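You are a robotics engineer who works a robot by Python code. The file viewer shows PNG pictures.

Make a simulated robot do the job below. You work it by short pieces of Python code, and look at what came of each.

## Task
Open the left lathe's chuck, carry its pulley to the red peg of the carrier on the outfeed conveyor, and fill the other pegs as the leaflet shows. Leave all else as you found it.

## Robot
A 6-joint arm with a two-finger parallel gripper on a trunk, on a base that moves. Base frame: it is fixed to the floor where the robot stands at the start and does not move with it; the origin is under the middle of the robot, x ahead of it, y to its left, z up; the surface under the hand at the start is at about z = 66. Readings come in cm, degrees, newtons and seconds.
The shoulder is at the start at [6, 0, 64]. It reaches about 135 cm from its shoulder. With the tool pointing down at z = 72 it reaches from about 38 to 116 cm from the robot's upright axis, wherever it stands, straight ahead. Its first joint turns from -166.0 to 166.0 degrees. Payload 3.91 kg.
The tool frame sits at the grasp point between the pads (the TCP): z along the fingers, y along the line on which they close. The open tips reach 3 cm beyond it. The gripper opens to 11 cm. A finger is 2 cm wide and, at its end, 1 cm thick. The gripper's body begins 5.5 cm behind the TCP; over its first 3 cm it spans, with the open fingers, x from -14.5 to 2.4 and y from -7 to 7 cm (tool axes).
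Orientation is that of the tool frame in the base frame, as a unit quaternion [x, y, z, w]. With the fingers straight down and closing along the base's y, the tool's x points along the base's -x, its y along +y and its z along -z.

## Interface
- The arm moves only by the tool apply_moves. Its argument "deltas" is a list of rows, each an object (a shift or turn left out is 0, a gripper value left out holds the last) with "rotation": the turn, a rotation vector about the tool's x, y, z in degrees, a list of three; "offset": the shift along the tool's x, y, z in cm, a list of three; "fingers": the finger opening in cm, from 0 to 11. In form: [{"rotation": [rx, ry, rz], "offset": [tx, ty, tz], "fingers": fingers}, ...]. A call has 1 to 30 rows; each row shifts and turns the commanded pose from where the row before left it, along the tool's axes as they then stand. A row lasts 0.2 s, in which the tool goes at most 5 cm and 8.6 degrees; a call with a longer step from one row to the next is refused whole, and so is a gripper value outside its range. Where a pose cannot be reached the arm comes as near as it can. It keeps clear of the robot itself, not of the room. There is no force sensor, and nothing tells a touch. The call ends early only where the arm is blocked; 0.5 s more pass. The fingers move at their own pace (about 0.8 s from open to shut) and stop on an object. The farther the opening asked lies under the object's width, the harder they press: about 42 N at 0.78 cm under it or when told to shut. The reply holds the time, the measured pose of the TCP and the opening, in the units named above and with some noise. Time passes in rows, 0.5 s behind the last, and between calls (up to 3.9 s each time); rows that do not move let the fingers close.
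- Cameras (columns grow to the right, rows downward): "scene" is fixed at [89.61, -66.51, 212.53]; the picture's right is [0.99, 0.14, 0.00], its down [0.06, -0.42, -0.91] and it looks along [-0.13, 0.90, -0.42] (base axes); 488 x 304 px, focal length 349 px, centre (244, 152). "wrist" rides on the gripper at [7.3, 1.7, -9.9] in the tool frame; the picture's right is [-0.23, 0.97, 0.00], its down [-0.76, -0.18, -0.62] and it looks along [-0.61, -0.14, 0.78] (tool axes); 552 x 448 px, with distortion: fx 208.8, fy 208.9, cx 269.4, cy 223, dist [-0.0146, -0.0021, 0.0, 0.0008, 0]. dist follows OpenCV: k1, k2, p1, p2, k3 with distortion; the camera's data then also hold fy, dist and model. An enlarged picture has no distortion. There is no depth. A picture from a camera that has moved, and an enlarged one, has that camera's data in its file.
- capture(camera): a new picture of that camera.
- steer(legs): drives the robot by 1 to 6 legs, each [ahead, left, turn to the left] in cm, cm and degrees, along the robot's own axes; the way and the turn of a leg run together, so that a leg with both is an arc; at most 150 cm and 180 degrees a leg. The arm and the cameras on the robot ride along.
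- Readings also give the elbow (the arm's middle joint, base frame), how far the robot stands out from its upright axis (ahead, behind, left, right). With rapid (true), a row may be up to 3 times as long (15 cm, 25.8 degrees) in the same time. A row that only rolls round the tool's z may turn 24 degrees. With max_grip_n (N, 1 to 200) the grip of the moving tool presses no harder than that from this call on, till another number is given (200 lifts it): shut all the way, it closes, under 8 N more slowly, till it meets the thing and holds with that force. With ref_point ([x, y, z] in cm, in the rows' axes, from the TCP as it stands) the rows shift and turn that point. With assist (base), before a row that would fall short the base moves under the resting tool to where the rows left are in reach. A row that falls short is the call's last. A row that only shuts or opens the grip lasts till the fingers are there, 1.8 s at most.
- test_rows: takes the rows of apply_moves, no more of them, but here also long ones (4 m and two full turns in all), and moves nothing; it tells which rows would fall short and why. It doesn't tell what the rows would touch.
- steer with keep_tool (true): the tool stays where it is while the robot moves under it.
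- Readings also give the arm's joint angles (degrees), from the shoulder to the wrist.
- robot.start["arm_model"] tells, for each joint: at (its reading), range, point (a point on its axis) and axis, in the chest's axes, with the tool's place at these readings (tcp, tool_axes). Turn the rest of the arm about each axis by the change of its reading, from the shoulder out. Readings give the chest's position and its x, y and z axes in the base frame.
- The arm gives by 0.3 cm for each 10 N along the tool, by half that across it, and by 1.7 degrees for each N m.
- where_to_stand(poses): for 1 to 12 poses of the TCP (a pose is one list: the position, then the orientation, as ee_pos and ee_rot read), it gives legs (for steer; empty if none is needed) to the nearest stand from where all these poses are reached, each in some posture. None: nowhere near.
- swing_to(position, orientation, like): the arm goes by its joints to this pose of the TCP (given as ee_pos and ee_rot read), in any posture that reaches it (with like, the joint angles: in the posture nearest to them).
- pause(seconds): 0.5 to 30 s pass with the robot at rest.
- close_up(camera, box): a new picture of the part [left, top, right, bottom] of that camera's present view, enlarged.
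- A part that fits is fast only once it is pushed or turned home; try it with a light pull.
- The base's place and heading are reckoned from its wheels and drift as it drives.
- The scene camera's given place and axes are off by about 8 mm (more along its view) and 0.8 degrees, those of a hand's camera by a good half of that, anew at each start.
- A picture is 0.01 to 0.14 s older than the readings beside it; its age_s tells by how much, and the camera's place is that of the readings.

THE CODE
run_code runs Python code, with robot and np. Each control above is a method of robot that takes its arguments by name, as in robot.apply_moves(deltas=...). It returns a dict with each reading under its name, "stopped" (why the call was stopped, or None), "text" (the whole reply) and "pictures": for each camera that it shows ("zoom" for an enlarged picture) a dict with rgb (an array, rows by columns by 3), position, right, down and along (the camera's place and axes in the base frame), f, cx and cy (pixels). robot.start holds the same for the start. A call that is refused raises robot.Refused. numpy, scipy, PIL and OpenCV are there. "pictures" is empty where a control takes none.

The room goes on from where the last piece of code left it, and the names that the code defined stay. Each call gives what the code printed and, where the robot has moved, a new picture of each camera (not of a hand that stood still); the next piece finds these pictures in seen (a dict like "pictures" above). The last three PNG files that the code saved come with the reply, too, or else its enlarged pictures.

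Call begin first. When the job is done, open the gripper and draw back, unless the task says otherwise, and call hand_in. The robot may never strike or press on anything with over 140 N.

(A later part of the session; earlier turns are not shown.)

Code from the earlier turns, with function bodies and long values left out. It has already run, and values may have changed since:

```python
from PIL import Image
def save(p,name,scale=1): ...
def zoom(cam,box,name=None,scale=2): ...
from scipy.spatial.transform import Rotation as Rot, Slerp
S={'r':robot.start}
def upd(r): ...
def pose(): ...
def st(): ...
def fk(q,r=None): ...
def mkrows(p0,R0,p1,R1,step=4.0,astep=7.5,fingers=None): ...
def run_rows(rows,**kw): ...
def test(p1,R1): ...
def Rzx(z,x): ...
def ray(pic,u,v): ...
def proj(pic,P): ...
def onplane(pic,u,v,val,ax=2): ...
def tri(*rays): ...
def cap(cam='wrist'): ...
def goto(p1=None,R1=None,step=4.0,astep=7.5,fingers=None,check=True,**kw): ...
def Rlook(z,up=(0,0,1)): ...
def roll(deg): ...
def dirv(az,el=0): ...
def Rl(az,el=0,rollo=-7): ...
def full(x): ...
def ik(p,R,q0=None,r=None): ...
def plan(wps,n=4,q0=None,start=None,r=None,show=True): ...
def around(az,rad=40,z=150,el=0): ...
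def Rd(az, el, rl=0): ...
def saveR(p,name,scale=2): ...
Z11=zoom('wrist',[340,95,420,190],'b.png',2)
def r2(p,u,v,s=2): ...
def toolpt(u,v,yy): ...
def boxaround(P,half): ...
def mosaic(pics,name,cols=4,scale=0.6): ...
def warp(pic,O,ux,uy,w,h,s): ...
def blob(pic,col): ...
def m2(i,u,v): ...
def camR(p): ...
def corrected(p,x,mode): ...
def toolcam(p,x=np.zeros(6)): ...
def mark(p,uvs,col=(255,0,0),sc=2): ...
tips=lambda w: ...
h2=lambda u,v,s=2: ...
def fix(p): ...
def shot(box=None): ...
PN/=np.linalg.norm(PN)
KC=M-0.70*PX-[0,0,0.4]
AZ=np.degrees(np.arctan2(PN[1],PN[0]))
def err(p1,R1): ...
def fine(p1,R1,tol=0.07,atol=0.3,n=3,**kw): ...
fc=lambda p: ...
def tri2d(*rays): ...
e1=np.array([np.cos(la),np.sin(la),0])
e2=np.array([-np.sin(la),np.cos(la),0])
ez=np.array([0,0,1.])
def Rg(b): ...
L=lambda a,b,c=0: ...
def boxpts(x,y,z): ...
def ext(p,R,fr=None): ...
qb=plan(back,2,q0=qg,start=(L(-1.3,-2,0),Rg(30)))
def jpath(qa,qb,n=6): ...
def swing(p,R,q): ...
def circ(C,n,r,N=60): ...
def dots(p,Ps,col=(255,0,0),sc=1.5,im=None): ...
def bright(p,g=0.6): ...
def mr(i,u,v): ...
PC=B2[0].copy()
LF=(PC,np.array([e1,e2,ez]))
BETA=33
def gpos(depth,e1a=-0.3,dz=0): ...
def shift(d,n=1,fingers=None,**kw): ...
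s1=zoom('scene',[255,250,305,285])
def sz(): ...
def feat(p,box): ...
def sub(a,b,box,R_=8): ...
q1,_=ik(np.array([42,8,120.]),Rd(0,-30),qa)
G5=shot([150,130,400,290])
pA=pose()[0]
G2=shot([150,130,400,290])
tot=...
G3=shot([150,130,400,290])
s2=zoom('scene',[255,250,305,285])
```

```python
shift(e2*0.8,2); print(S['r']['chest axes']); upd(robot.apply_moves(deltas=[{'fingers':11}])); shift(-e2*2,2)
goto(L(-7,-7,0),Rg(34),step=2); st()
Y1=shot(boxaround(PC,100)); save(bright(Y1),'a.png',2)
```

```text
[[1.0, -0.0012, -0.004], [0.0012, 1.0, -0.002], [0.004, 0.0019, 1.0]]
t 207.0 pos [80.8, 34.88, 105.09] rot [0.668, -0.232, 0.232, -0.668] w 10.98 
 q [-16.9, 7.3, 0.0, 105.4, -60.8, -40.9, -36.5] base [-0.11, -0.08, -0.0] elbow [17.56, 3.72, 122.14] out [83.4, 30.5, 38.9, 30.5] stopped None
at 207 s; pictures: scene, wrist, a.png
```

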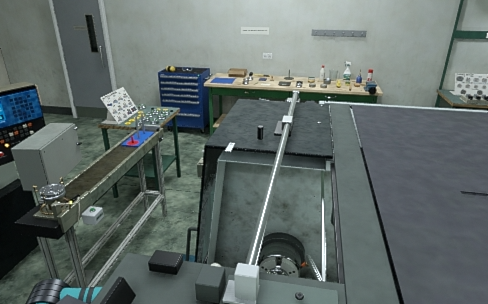

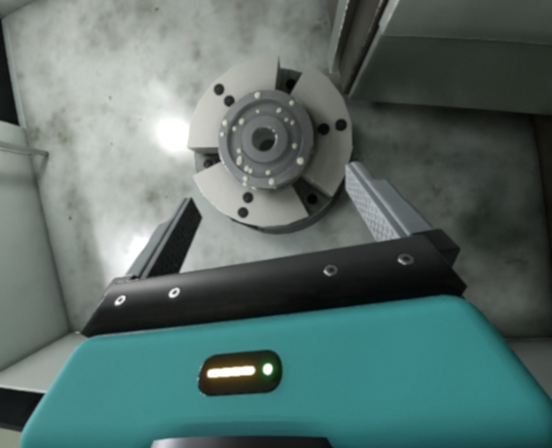

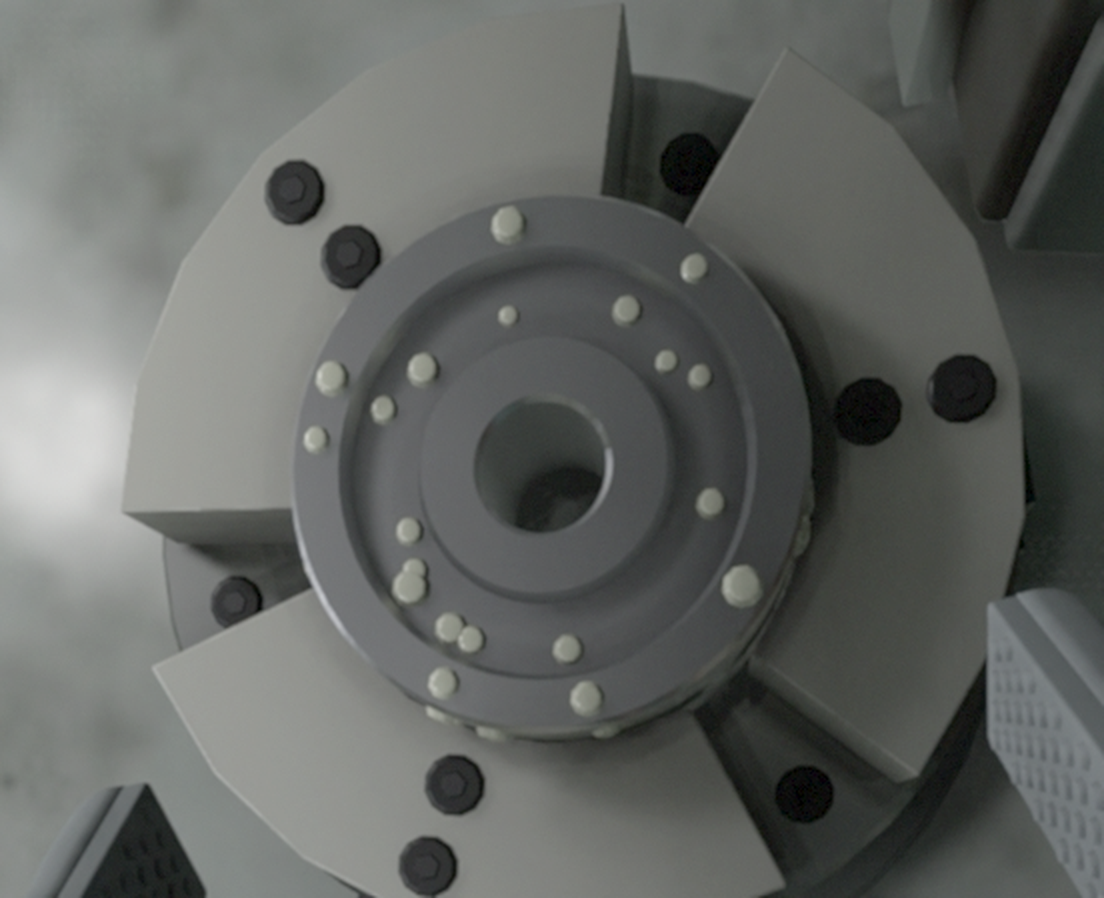

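```python
fine(gpos(-0.5,-0.3),Rg(BETA),step=1.5,tol=0.1,n=2)
shift(e2*1.45,3); print((pose()[0]-gpos(1.1))@LF[1].T)
def gauge(nm):
    r=S['r']; print(nm,'pos',(pose()[0]-pA)@LF[1].T,'w',r['width'],'tilt',r['chest axes'][2][:2],'yaw',r['chest axes'][0][1],r['joint angles'],r['stopped'])
upd(robot.apply_moves(deltas=[{'fingers':0}],max_grip_n=15)); upd(robot.pause(seconds=0.5)); pA=pose()[0]; gauge('grip'); T1=sz()
shift(ez*0.7,3); gauge('up .7')
shift(ez*0.7,3); gauge('up 1.4'); T2=sz()
shift(-ez*1.4,4); gauge('mid')
shift(-ez*0.7,3); gauge('down .7')
shift(-ez*0.7,3); gauge('down 1.4'); T3=sz()
shift(ez*1.4,4); gauge('mid')
for t in(T2,T3): print('drops',sub(T1,t,(270,205,305,236)),'screws R',sub(T1,t,(350,180,445,236)),'screws L',sub(T1,t,(10,122,92,186)))
```

```text
err [ 0.05  0.04 -0.06] [-0.03 -0.08  0.22] w 10.98
[-0.04 -0.12  0.04]
grip pos [0. 0. 0.] w 9.02 tilt [0.004, 0.0011] yaw 0.0 [-18.6, 14.2, 0.0, 96.5, -62.2, -39.3, -34.2] None
up .7 pos [0.02 0.04 0.02] w 9.04 tilt [0.0053, 0.0016] yaw -0.0001 [-18.6, 14.0, 0.0, 96.4, -63.1, -38.9, -33.4] None
up 1.4 pos [0.02 0.27 0.7 ] w 10.17 tilt [0.0077, 0.0029] yaw 0.0001 [-18.7, 13.5, 0.0, 95.8, -65.2, -37.9, -31.4] None
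mid pos [0.05 0.18 0.  ] w 8.98 tilt [0.0048, 0.0012] yaw -0.0001 [-18.7, 14.0, 0.0, 96.5, -62.2, -39.0, -34.4] None
down .7 pos [ 0.04  0.21 -0.04] w 9.02 tilt [0.0033, 0.0008] yaw 0.0001 [-18.7, 14.3, 0.0, 96.6, -61.2, -39.5, -35.1] None
down 1.4 pos [-0.09  0.23 -0.18] w 9.02 tilt [0.0025, 0.0003] yaw 0.0 [-18.7, 14.5, 0.0, 96.6, -60.6, -39.8, -35.6] None
mid pos [-0.11  0.21 -0.16] w 9.01 tilt [0.004, 0.0012] yaw 0.0 [-18.7, 14.2, 0.0, 96.7, -61.1, -39.7, -35.2] None
drops [ 0.15 -0.29] screws R [0.12 0.04] screws L [-0.15 -0.14]
drops [-0.02 -0.02] screws R [0.07 0.01] screws L [-0.06 -0.06]
at 221 s; pictures: scene, wrist, 397_zoom.png, 400_zoom.png, 404_zoom.png
```

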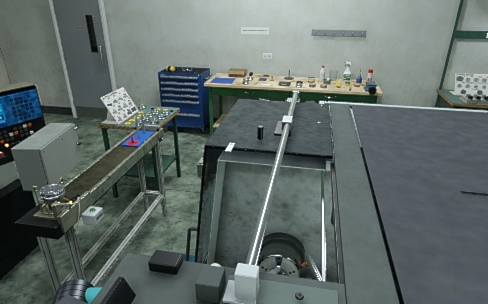

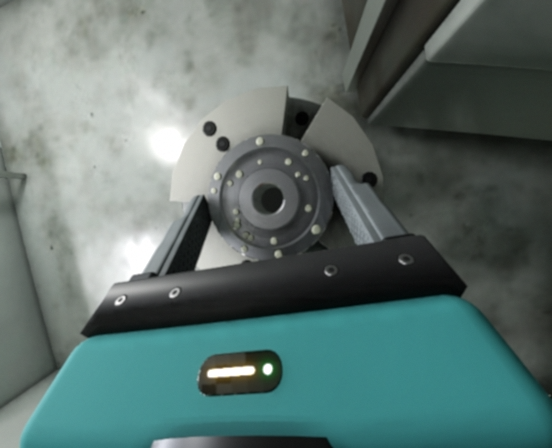

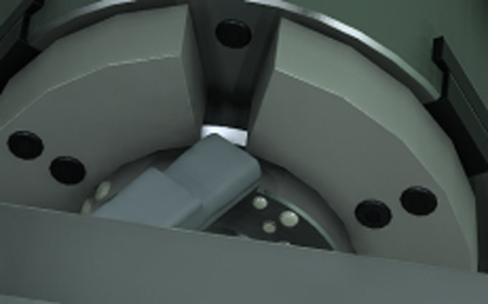

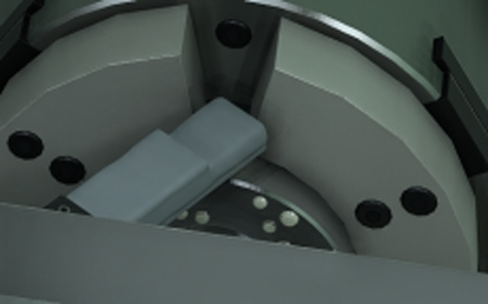

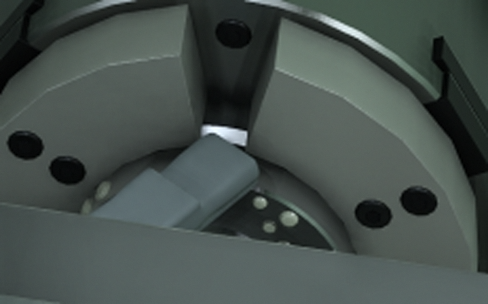

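```python
upd(robot.apply_moves(deltas=[{'fingers':10}])); print((pose()[0]-gpos(1.1))@LF[1].T)
upd(robot.apply_moves(deltas=[{'fingers':0}],max_grip_n=200)); pA=pose()[0]; RA=pose()[1]; gauge('grip'); T1=sz(); G2=shot([150,130,400,290])
def rot_about(axis,deg,P,n=2):
    p,R=pose(); return run_rows([{'rotation':(R.inv().apply(np.array(axis,float))*deg/n).tolist()}]*n,ref_point=R.inv().apply(P-p).tolist())
def chk(nm):
    gauge(nm); t=sz(); d=sub(T1,t,(270,205,305,236)); print('    rot',np.degrees((pose()[1]*RA.inv()).as_rotvec())@LF[1].T,'drops',d,'screws',sub(T1,t,(350,180,445,236))); return not(abs(d[1])<2.5)
Pg=L(0,0.5,0)
shift(-e2*0.4,2); chk('pull')
for nm,a in (('+3',3),('-3',-6),('0',3)):
    rot_about(e1,a,Pg,3)
    if chk('rock '+nm) or S['r']['stopped']: break
shift(e2*0.4,2); chk('eased')
G3=shot([150,130,400,290]); mosaic([bright(G2),bright(G3)],'a.png',2,1.4)
```

```text
[ 0.   -0.15 -0.1 ]
grip pos [0. 0. 0.] w 9.0 tilt [0.004, 0.0012] yaw 0.0 [-18.6, 14.2, 0.0, 96.5, -62.1, -39.4, -34.6] None
pull pos [-0.01 -0.02 -0.01] w 9.0 tilt [0.004, 0.0017] yaw 0.0006 [-18.5, 14.2, 0.0, 96.5, -62.2, -39.6, -34.6] None
    rot [ 0.06 -0.1   0.26] drops [-0.17 -0.12] screws [-0.24 -0.41]
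rock +3 pos [-0.01 -0.23 -0.07] w 9.0 tilt [0.0038, 0.0019] yaw 0.0 [-18.5, 14.2, 0.0, 96.9, -60.1, -40.3, -35.7] None
    rot [ 1.36 -0.26 -0.1 ] drops [-0.12  0.03] screws [-0.08 -0.12]
rock -3 pos [-0.05 -0.38  0.08] w 9.0 tilt [0.0041, 0.0014] yaw -0.0003 [-18.4, 14.0, 0.0, 96.4, -63.8, -39.1, -33.4] None
    rot [-0.83  0.04  0.15] drops [0.29 0.22] screws [0.41 0.7 ]
rock 0 pos [-0.07 -0.41  0.08] w 9.0 tilt [0.0037, 0.0012] yaw -0.0001 [-18.4, 14.0, 0.0, 96.5, -63.1, -39.0, -34.0] None
    rot [-0.73  0.1  -0.1 ] drops [0.38 0.26] screws [0.51 0.93]
eased pos [-0.06 -0.4   0.05] w 9.0 tilt [0.0035, 0.0005] yaw -0.0005 [-18.5, 14.1, 0.0, 96.6, -62.3, -39.4, -34.6] None
    rot [-0.2  -0.12 -0.  ] drops [1.03 0.69] screws [0.74 1.34]
at 227 s; pictures: scene, wrist, a.png
```

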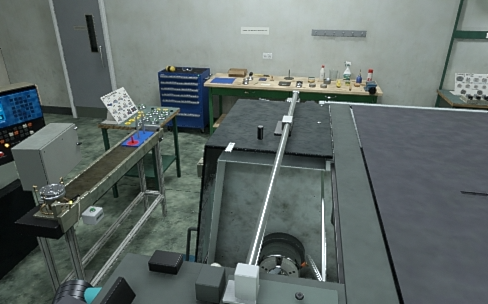

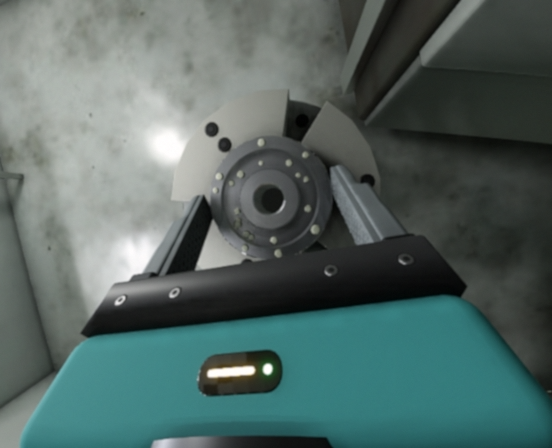

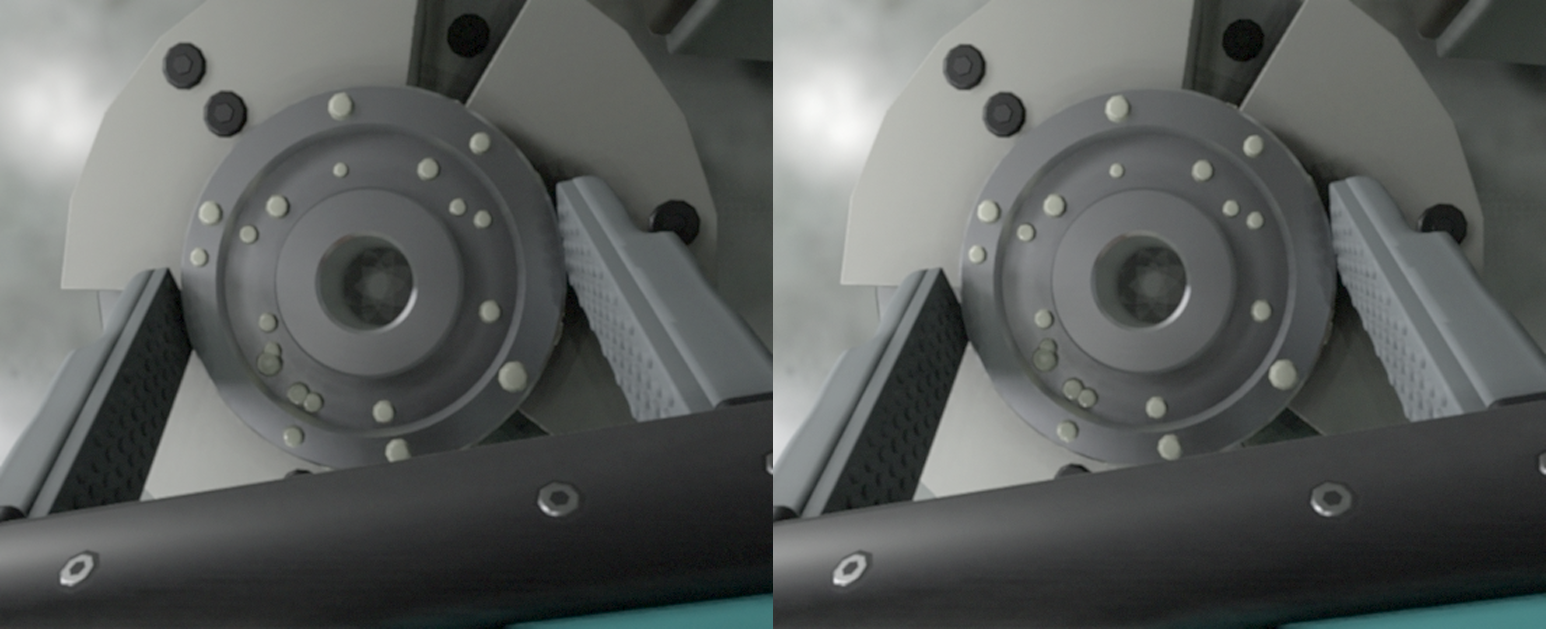

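```python
upd(robot.apply_moves(deltas=[{'fingers':10}])); e=(pose()[0]-gpos(1.1))@LF[1].T; print(e)
shift(-(e[0]*e1+(e[1]+0.05)*e2+e[2]*ez),1); print((pose()[0]-gpos(1.1))@LF[1].T)
upd(robot.apply_moves(deltas=[{'fingers':0}],max_grip_n=200)); pA=pose()[0]; RA=pose()[1]; gauge('grip'); T1=sz(); G2=shot([150,130,400,290])
shift(-e2*0.5,2); chk('pull')
for nm,a in (('up',1.5),('down',-3.3),('0',1.8)):
    shift(ez*a,5)
    if chk(nm) or S['r']['stopped']: break
shift(e2*0.4,2); chk('eased')
G3=shot([150,130,400,290]); mosaic([bright(G2),bright(G3)],'a.png',2,1.4)
```

```text
[ 0.04 -0.08  0.02]
[ 0.04 -0.02  0.03]
grip pos [0. 0. 0.] w 9.0 tilt [0.0041, 0.0009] yaw -0.0001 [-18.7, 14.3, 0.0, 96.3, -62.3, -39.0, -34.2] None
pull pos [ 0.   -0.02  0.  ] w 9.0 tilt [0.0044, 0.0018] yaw 0.0008 [-18.6, 14.2, 0.0, 96.3, -62.6, -39.2, -33.9] None
    rot [-0.    0.    0.15] drops [-0.04 -0.06] screws [-0.18 -0.22]
up pos [ 0.   -0.06  0.05] w 9.0 tilt [0.0064, 0.0036] yaw 0.0004 [-18.4, 13.9, 0.0, 96.1, -64.5, -39.2, -31.6] None
    rot [-0.41  1.02  0.74] drops [1.09 0.59] screws [0.92 1.55]
down pos [ 0.03 -0.2  -0.17] w 9.0 tilt [0.0013, 0.0007] yaw -0.0002 [-18.6, 14.6, 0.0, 96.3, -61.6, -39.8, -35.2] None
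    rot [ 0.23 -0.73  0.33] drops [-1.09 -0.67] screws [-0.93 -1.6 ]
0 pos [ 0.01 -0.25 -0.16] w 9.0 tilt [0.0035, 0.0019] yaw 0.0002 [-18.4, 14.4, 0.0, 96.4, -62.4, -40.2, -34.3] None
    rot [ 0.35 -0.26  0.64] drops [-0.83 -0.46] screws [-1.08 -1.7 ]
eased pos [-0.08 -0.27 -0.21] w 9.0 tilt [0.0037, 0.0015] yaw -0.0004 [-18.5, 14.3, 0.0, 96.4, -62.6, -39.9, -34.0] None
    rot [ 0.27 -0.24  0.67] drops [-0.64 -0.43] screws [-0.83 -1.38]
at 234 s; pictures: scene, wrist, a.png
```

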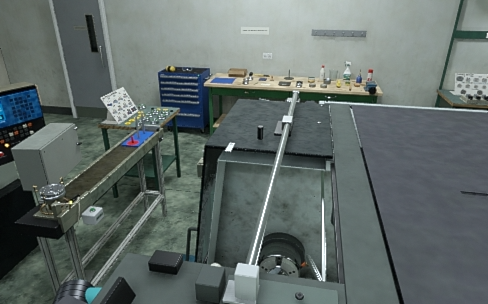

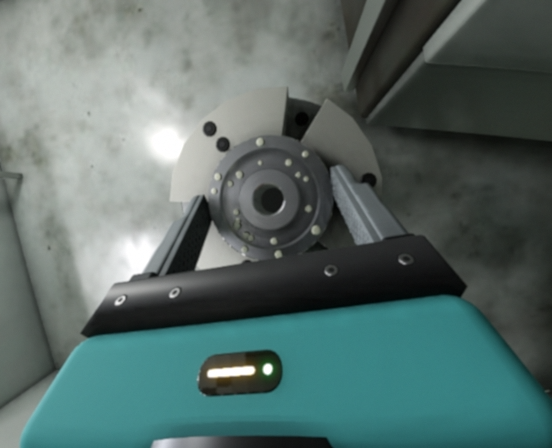

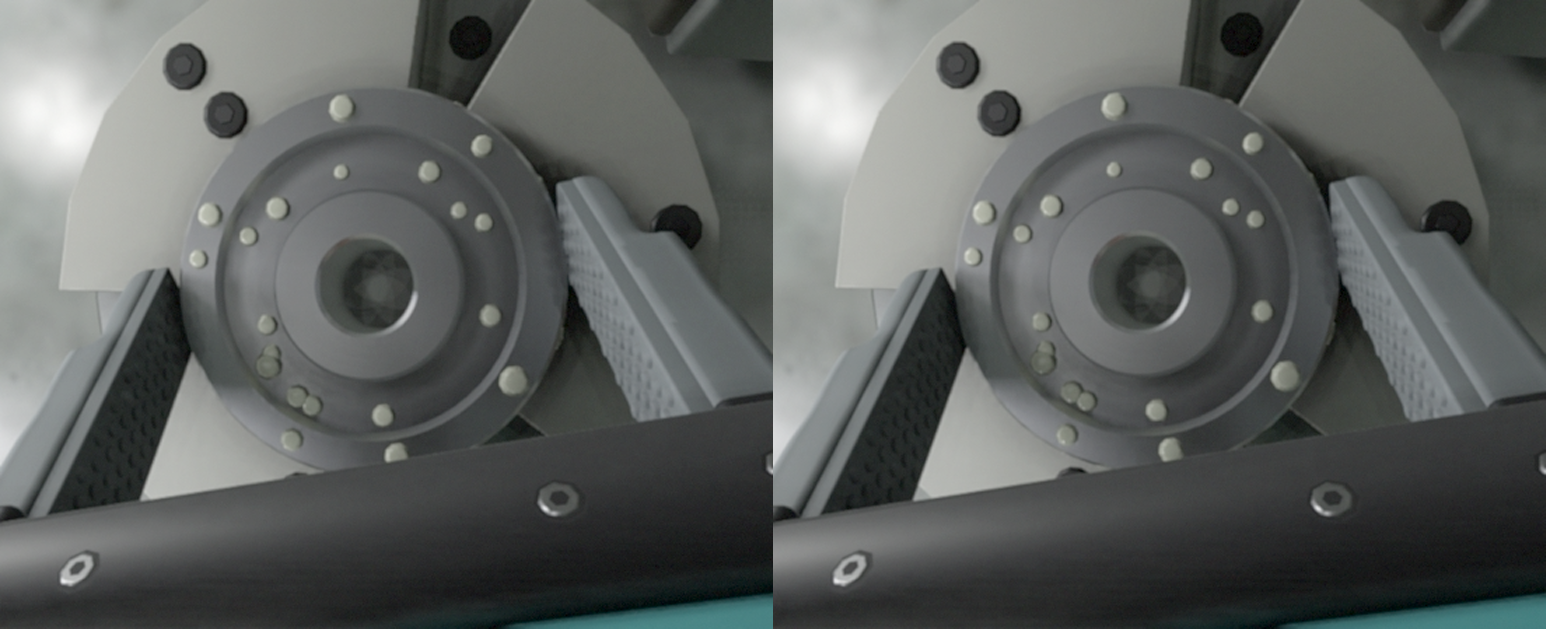

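```python
def leave_chuck():
    for w in [(L(-7,-7,0),Rg(34)),(L(-15,-10,0),Rg(38)),(L(-28,-17,3),Rg(44)),(L(-42,-22,12),Rg(48))]: goto(*w,step=3)
    swing([42,8,120],Rd(0,-30),q1)
def to_panel():
    for w in [([31,-12,122],Rd(-15,-30)),([24,-30,122],Rd(-20,-20)),([25,-42,121],Rd(-12,-8))]: goto(*w)
def to_chuck():
    for w in [([24,-30,124],Rd(-20,-20)),([31,-12,122],Rd(-15,-30)),([42,8,120],Rd(0,-30))]: goto(*w)
    swing(L(-42,-22,12),Rg(48),qb)
    for w in [(L(-28,-17,3),Rg(44)),(L(-15,-10,0),Rg(38)),(L(-7,-7,0),Rg(34))]: goto(*w,step=3)
upd(robot.apply_moves(deltas=[{'fingers':11}])); shift(-e2*2,2)
leave_chuck(); to_panel()
goto(KC-PN*10,Rd(AZ,0,0),fingers=3.5); fine(KC-PN*4.5,Rd(AZ,0,0),step=2,tol=0.12,atol=0.6,n=1); st()
z=shot([200,110,360,250]); Image.fromarray(mark(bright(z),proj(z,[KC]))).save('a.png')
```

```text
err [ 0.01  0.01 -0.06] [0.3  0.37 0.09] w 3.49
t 255.5 pos [36.17, -42.96, 118.6] rot [0.101, 0.697, -0.104, 0.702] w 3.49 
 q [74.3, -20.5, 0.0, 118.0, 95.3, 57.9, -99.4] base [-0.11, -0.08, -0.0] elbow [1.83, 15.94, 121.11] out [39.9, 30.5, 30.5, 46.8] stopped None
at 256 s; pictures: scene, wrist, a.png
```

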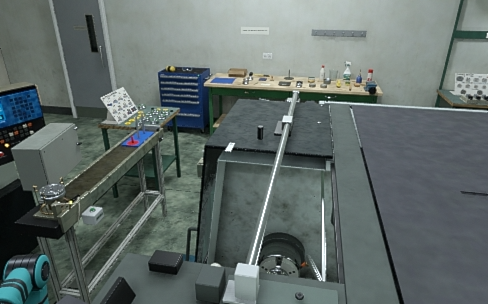

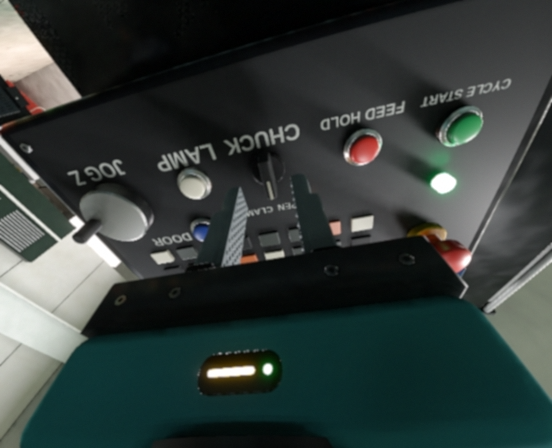

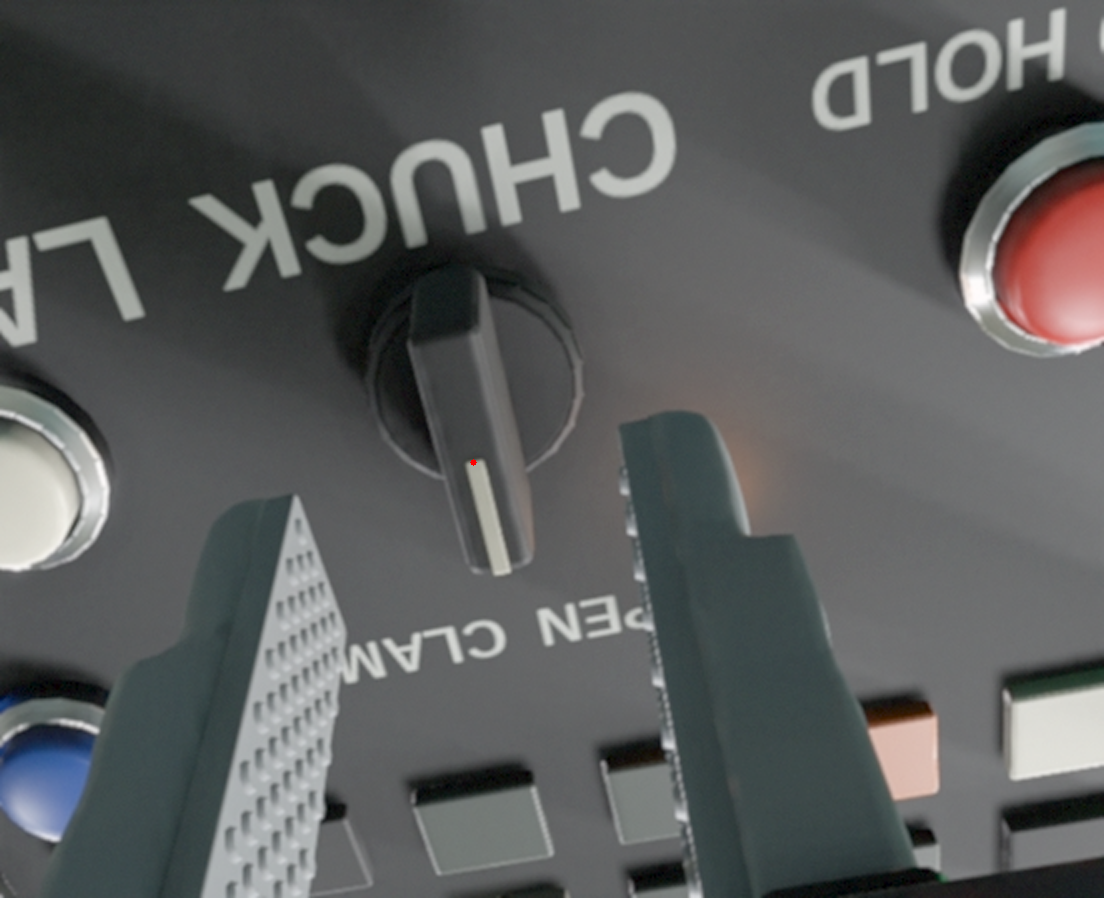

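```python
goto(KC-PN*1.4,Rd(AZ,0,0),step=1); print(err(KC-PN*1.4,Rd(AZ,0,0)))
upd(robot.apply_moves(deltas=[{'fingers':0}],max_grip_n=20))
T1=sz(); ims=[]; a=0
for da in [15]*4+[0]+[-15]*4+[0]:
    if da: upd(robot.apply_moves(deltas=[{'rotation':[0,0,da/3]}]*3))
    else: upd(robot.pause(seconds=3))
    a+=da; t=sz(); e,an=err(KC-PN*1.4,Rd(AZ,0,a))
    print(a,'w',S['r']['width'],'lag %.2f'%(an@PN),'drops',sub(T1,t,(270,205,305,236)),'screws',sub(T1,t,(350,180,445,236)),np.abs(t['rgb'].astype(int)-T1['rgb']).mean().round(2))
    ims.append(cap())
mosaic([ims[i] for i in(0,2,4,6,8,9)],'a.png',3,0.9)
```

```text
(array([0.13, 0.12, 0.05]), array([-0.31, -0.45,  0.08]))
15 w 0.89 lag 0.19 drops [-0.    0.01] screws [-0. -0.] 0.82
30 w 0.89 lag -0.25 drops [-0.01  0.01] screws [ 0.   -0.01] 0.82
45 w 0.89 lag 0.21 drops [-0. -0.] screws [ 0.01 -0.01] 0.85
60 w 0.89 lag 0.07 drops [-0.01  0.01] screws [ 0.   -0.01] 0.85
60 w 0.89 lag 0.07 drops [0. 0.] screws [ 0. -0.] 0.85
45 w 0.89 lag -0.15 drops [-0.  0.] screws [ 0.   -0.01] 0.85
30 w 0.89 lag -0.33 drops [-0.01  0.01] screws [ 0.   -0.01] 0.82
15 w 0.89 lag -0.28 drops [-0.    0.01] screws [ 0.   -0.01] 0.82
0 w 0.9 lag -0.26 drops [-0.  0.] screws [-0.   -0.01] 0.82
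0 w 0.9 lag -0.08 drops [-0.  0.] screws [ 0. -0.] 0.82
at 274 s; pictures: scene, wrist, a.png
```

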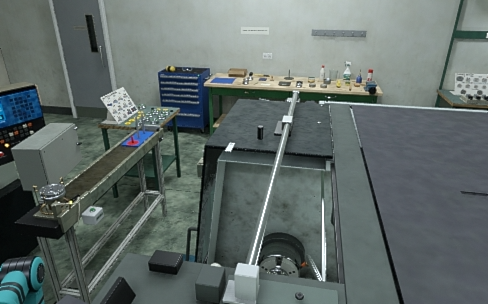

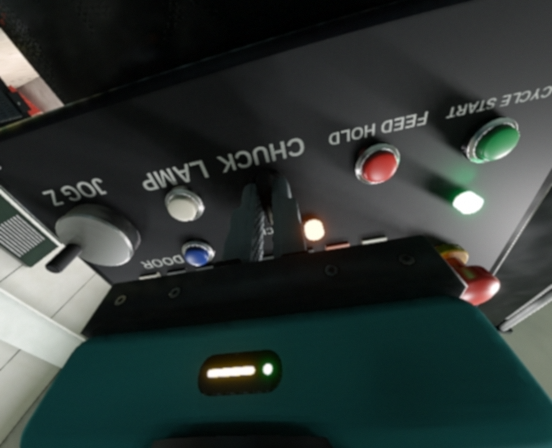

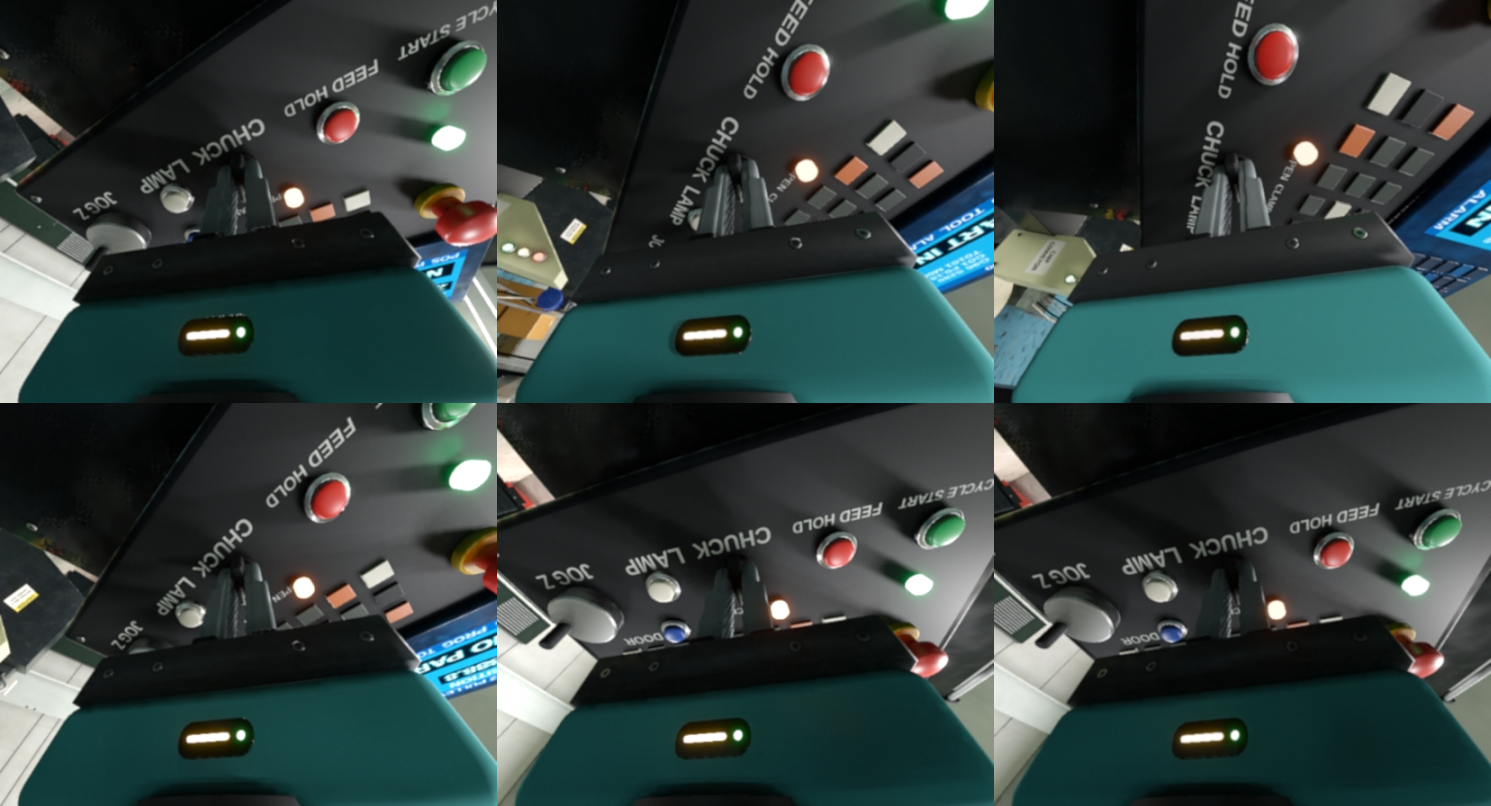

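```python
upd(robot.apply_moves(deltas=[{'fingers':3.5}],max_grip_n=200))
goto(KC-PN*8,Rd(AZ,0,0),step=2); kz=shot([200,110,360,250])
goto(KC-PN*18+[0,0,3],Rd(AZ,-5,0),fingers=11)
to_chuck()
fine(gpos(-0.5,-0.3),Rg(BETA),step=1.5,tol=0.1,n=2)
shift(e2*1.4,3); print((pose()[0]-gpos(1.1))@LF[1].T)
upd(robot.apply_moves(deltas=[{'fingers':0}])); pA=pose()[0]; RA=pose()[1]; gauge('grip'); T1=sz(); G2=shot([150,130,400,290])
shift(-e2*0.8,3); moved=chk('pull')
if not moved: shift(e2*0.7,2); chk('eased')
G3=shot([150,130,400,290]); mosaic([bright(G2),bright(G3),bright(kz)],'a.png',3,1)
```

```text
err [-0.13  0.03 -0.07] [-0.15 -0.2   0.04] w 10.94
[ 0.16 -0.24  0.06]
grip pos [0. 0. 0.] w 8.98 tilt [0.0046, 0.0015] yaw 0.0001 [-18.7, 14.1, 0.0, 96.5, -62.0, -39.0, -34.5] None
pull pos [-0.01 -0.02  0.  ] w 8.98 tilt [0.0049, 0.0029] yaw 0.0012 [-18.4, 14.1, 0.0, 96.4, -62.7, -39.3, -33.6] None
    rot [-0.31  0.41  0.18] drops [0.2 0.1] screws [0.23 0.41]
eased pos [-0.02 -0.05  0.  ] w 8.98 tilt [0.0044, 0.0021] yaw -0.0006 [-18.5, 14.2, 0.0, 96.4, -62.7, -39.3, -33.6] None
    rot [-0.1   0.28  0.28] drops [0.21 0.1 ] screws [0.26 0.43]
at 299 s; pictures: scene, wrist, a.png
```

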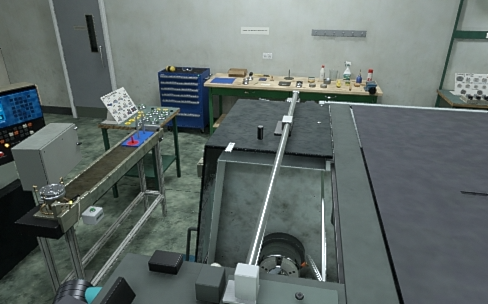

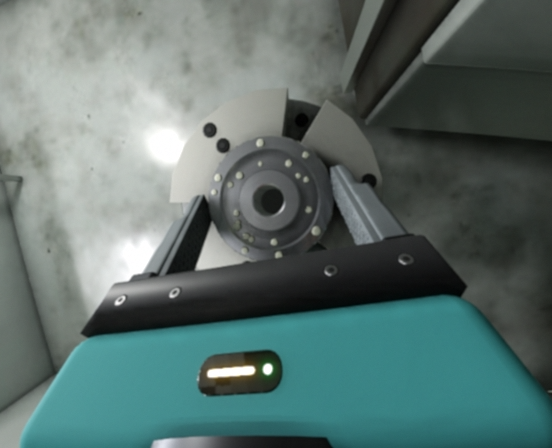

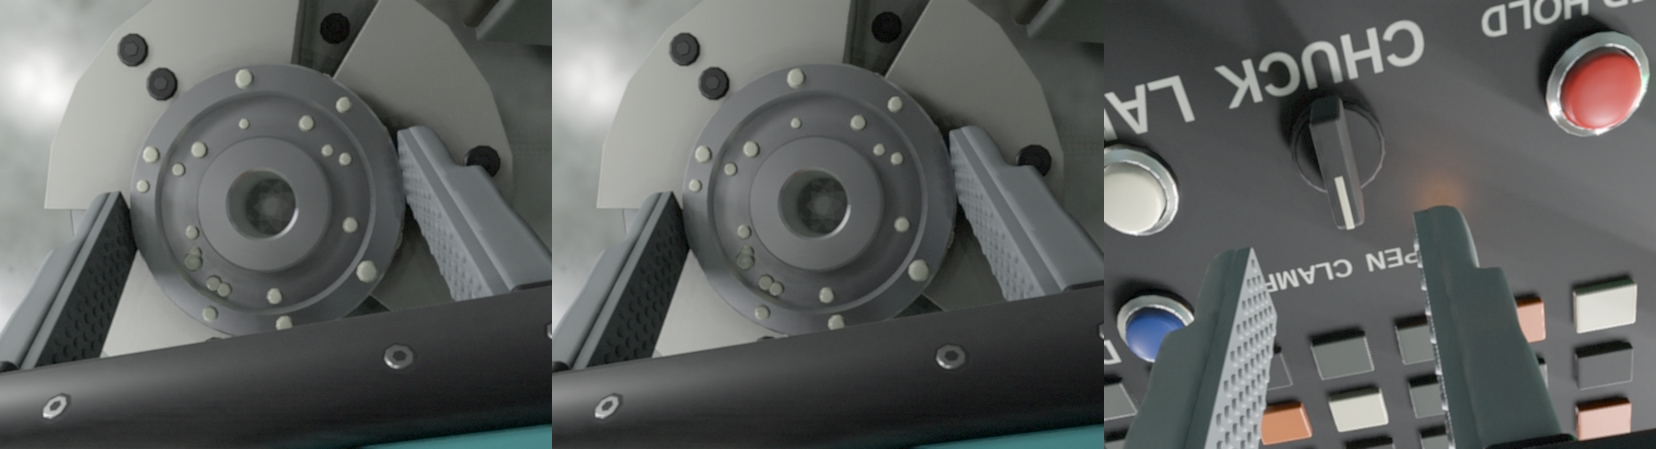

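```python
upd(robot.apply_moves(deltas=[{'fingers':11}])); shift(-e2*2,2); goto(L(-7,-7,0),Rg(34),step=2)
zs=[zoom('scene',[268,254,292,274]) for i in range(4)]
z=dict(zs[0]); z['rgb']=np.mean([q['rgb'] for q in zs],0).astype(np.uint8); save(bright(z,0.55),'a.png',2)
save(bright(Z11,0.5),'b.png',2)
```

```text
at 302 s; pictures: scene, wrist, a.png, b.png
```

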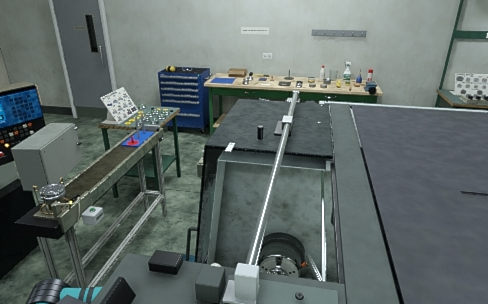

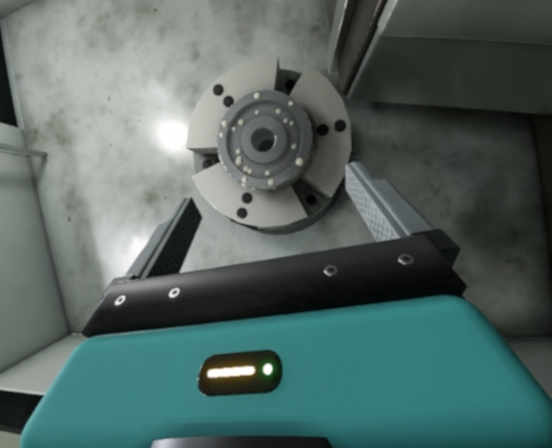

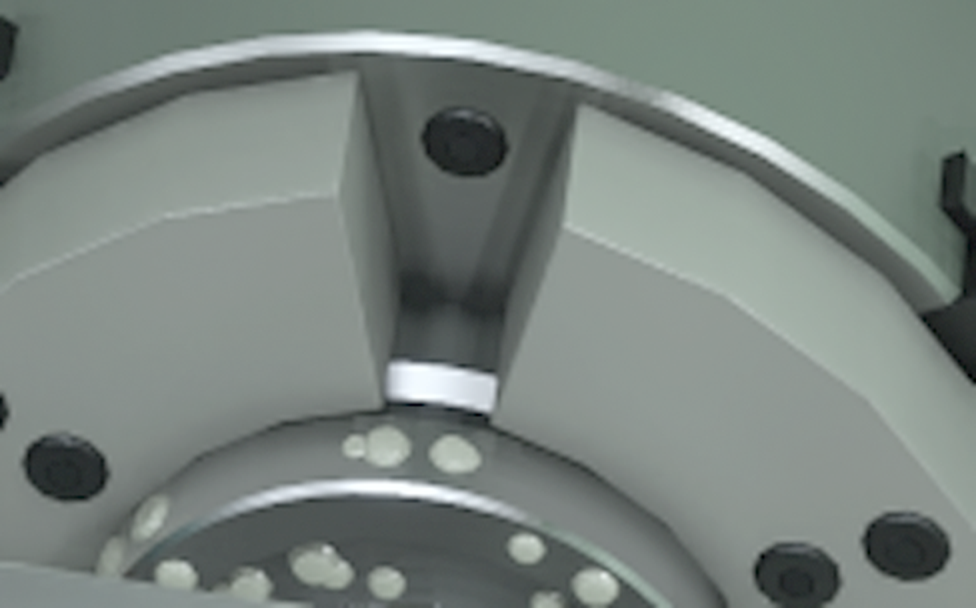

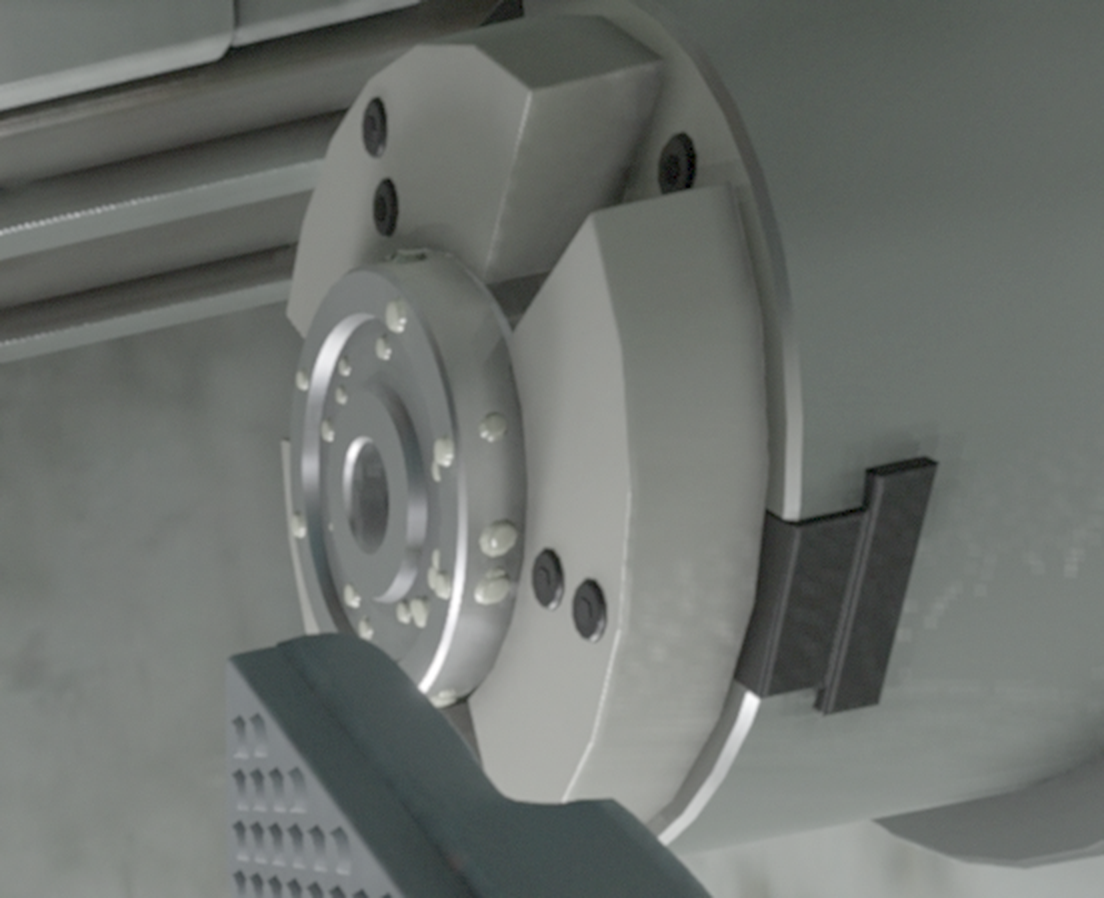

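```python
def turn_knob(a0,a1):
    goto(KC-PN*10,Rd(AZ,0,a0),fingers=3.5); fine(KC-PN*4.5,Rd(AZ,0,a0),step=2,tol=0.12,atol=0.6,n=1)
    goto(KC-PN*1.4,Rd(AZ,0,a0),step=1)
    upd(robot.apply_moves(deltas=[{'fingers':0}],max_grip_n=20)); w=S['r']['width']
    assert 0.7<w<1.1,w
    upd(robot.apply_moves(deltas=[{'rotation':[0,0,(a1-a0)/12]}]*12)); print('knob',w,S['r']['width'],err(KC-PN*1.4,Rd(AZ,0,a1)))
    upd(robot.apply_moves(deltas=[{'fingers':3.5}],max_grip_n=200))
    goto(KC-PN*8,Rd(AZ,0,a1),step=2); kz=shot([200,110,360,250])
    goto(KC-PN*18+[0,0,3],Rd(AZ,-5,0),fingers=11); return kz
leave_chuck(); to_panel(); kz=turn_knob(0,60); to_chuck()
fine(gpos(-0.5,-0.3),Rg(BETA),step=1.5,tol=0.1,n=2)
shift(e2*1.5,3); print((pose()[0]-gpos(1.1))@LF[1].T)
upd(robot.apply_moves(deltas=[{'fingers':0}])); pA=pose()[0]; RA=pose()[1]; gauge('grip'); T1=sz(); G2=shot([150,130,400,290])
shift(-e2*0.7,3); moved=chk('pull')
if not moved: shift(e2*0.6,2); chk('eased')
G3=shot([150,130,400,290]); mosaic([bright(G2),bright(G3),bright(kz)],'a.png',3,0.8)
```

```text
err [ 0.12 -0.08 -0.05] [-0.26 -0.13 -0.08] w 3.55
knob 0.88 0.88 (array([0.01, 0.06, 0.12]), array([ 0.23, -0.04, -0.14]))
err [ 0.12 -0.    0.  ] [-0.15 -0.2   0.04] w 10.98
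[-0.16  0.04 -0.03]
grip pos [0. 0. 0.] w 8.97 tilt [0.0043, 0.0012] yaw -0.0001 [-18.8, 14.1, 0.0, 96.6, -61.5, -38.9, -35.0] None
pull pos [-0.02 -0.04  0.01] w 8.97 tilt [0.0044, 0.0025] yaw 0.0013 [-18.5, 14.0, 0.0, 96.6, -62.3, -39.4, -34.1] None
    rot [-0.18 -0.04  0.44] drops [0.05 0.11] screws [0.12 0.18]
eased pos [-0.09 -0.03 -0.04] w 8.97 tilt [0.0041, 0.002] yaw -0.0004 [-18.6, 14.1, 0.0, 96.5, -62.4, -39.4, -34.0] None
    rot [-0.14  0.12  0.44] drops [0.18 0.25] screws [0.28 0.45]
at 356 s; pictures: scene, wrist, a.png
```

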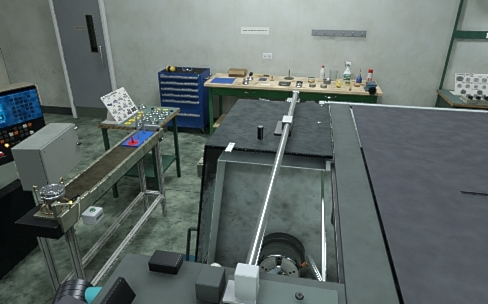

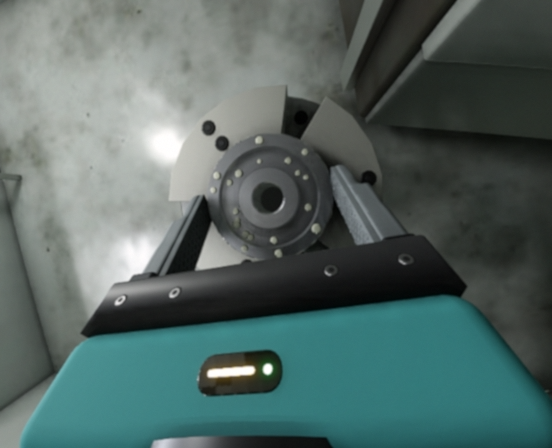

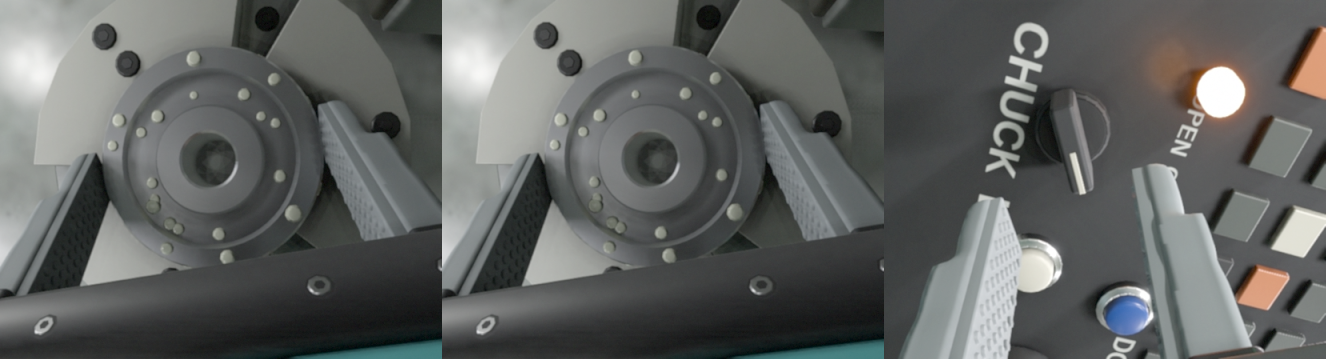

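```python
upd(robot.apply_moves(deltas=[{'fingers':11}])); shift(-e2*2,2)
leave_chuck(); to_panel(); kz=turn_knob(60,0)
goto(KC-PN*10,Rd(AZ,0,0),fingers=3.5); fine(KC-PN*4.5,Rd(AZ,0,0),step=2,tol=0.12,atol=0.6,n=1)
goto(KC-PN*1.4,Rd(AZ,0,0),step=1)
upd(robot.apply_moves(deltas=[{'fingers':0}],max_grip_n=14)); upd(robot.pause(seconds=1)); pA=pose()[0]; c0=np.array(S['r']['chest axes'][2]); print(S['r']['width'],c0)
for i in range(7):
    shift(-PN*0.2,2); m=(pose()[0]-pA)@PN; print(round(0.2*(i+1),1),'moved %.2f'%m,S['r']['width'],(np.array(S['r']['chest axes'][2])-c0)*1e4)
    if m<-0.45: break
upd(robot.apply_moves(deltas=[{'fingers':3.5}],max_grip_n=200))
goto(KC-PN*8,Rd(AZ,0,0),step=2); kz2=shot([200,110,360,250]); mosaic([bright(kz),bright(kz2)],'a.png',2,0.8)
```

```text
err [-0.05 -0.01  0.04] [-0.16 -0.2  -0.09] w 3.54
knob 0.88 0.88 (array([ 0., -0.,  0.]), array([-0.01, -0.08,  0.17]))
err [-0.03  0.09 -0.01] [ 0.21 -0.28 -0.07] w 3.47
0.91 [ 0. -0.  1.]
0.2 moved 0.00 0.91 [2. 0. 0.]
0.4 moved 0.00 0.91 [7. 0. 0.]
0.6 moved 0.00 0.91 [14. -1.  0.]
0.8 moved 0.00 0.91 [17. -3.  0.]
1.0 moved -0.38 0.9 [18. -1.  0.]
1.2 moved -0.47 0.9 [19.  0.  0.]
at 399 s; pictures: scene, wrist, a.png
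```

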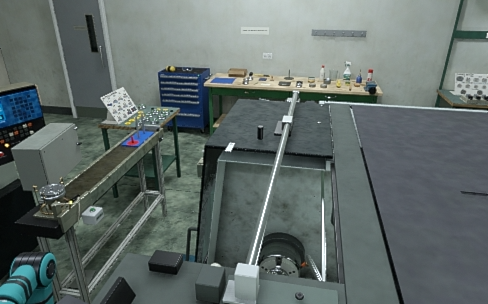

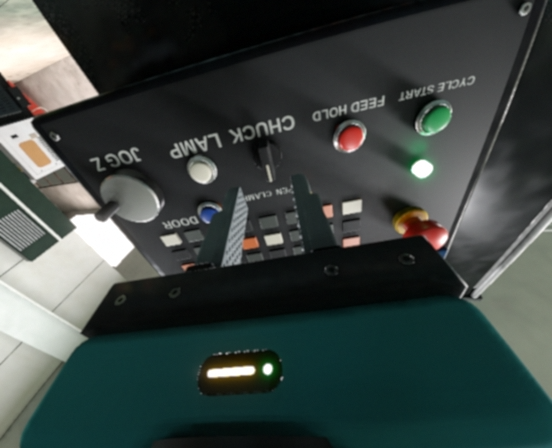

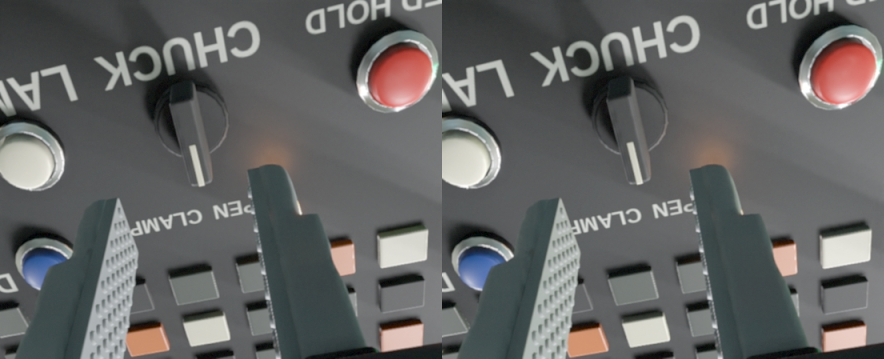

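```python
goto(KC-PN*18+[0,0,3],Rd(AZ,-5,0),fingers=11); to_chuck()
def Rt(b,g): return Rot.from_rotvec(-e1*np.radians(g))*Rg(b)
print(Rt(38,7).apply([0,0,1]))
def tcp_for(corner,R,w): return corner-R.apply([-1,-w/2,3])
def corner(w=None):
    p,R=pose(); w=S['r']['width'] if w is None else w
    return (p+R.apply([-1,-w/2,3])-PC)@LF[1].T,(p+R.apply([-1,w/2,3])-PC)@LF[1].T
R7=Rt(38,7)
goto(tcp_for(L(-0.15,-2.5,5.0),R7,10),R7,step=2,astep=3,fingers=10)
fine(tcp_for(L(-0.15,0.3,5.0),R7,10),R7,step=1,tol=0.1,n=2); print(corner()); s0=sz()
for i in range(6):
    shift(e2*0.35,1); print(round(0.3+0.35*(i+1),2),corner()[0],S['r']['chest axes'][2][:2])
    if 0.3+0.35*(i+1)-corner()[0][1]>0.4: break
mosaic([bright(s0),bright(sz())],'a.png',2,1.5)
```

```text
[ 0.68  0.73 -0.1 ]
err [ 0.07 -0.   -0.06] [0.24 0.1  0.12] w 10.0
(array([-0.22,  0.31,  5.05]), array([-0.21, -0.95, -4.88]))
0.65 [-0.19  0.81  4.98] [0.0039, 0.0012]
1.0 [-0.34  1.05  5.19] [0.0039, 0.0012]
1.35 [-0.22  1.46  4.88] [0.004, 0.0012]
1.7 [-0.26  1.71  5.04] [0.004, 0.0012]
2.05 [-0.2   1.88  5.06] [0.004, 0.0008]
2.4 [-0.18  1.88  5.05] [0.004, 0.0003]
at 422 s; pictures: scene, wrist, a.png
```

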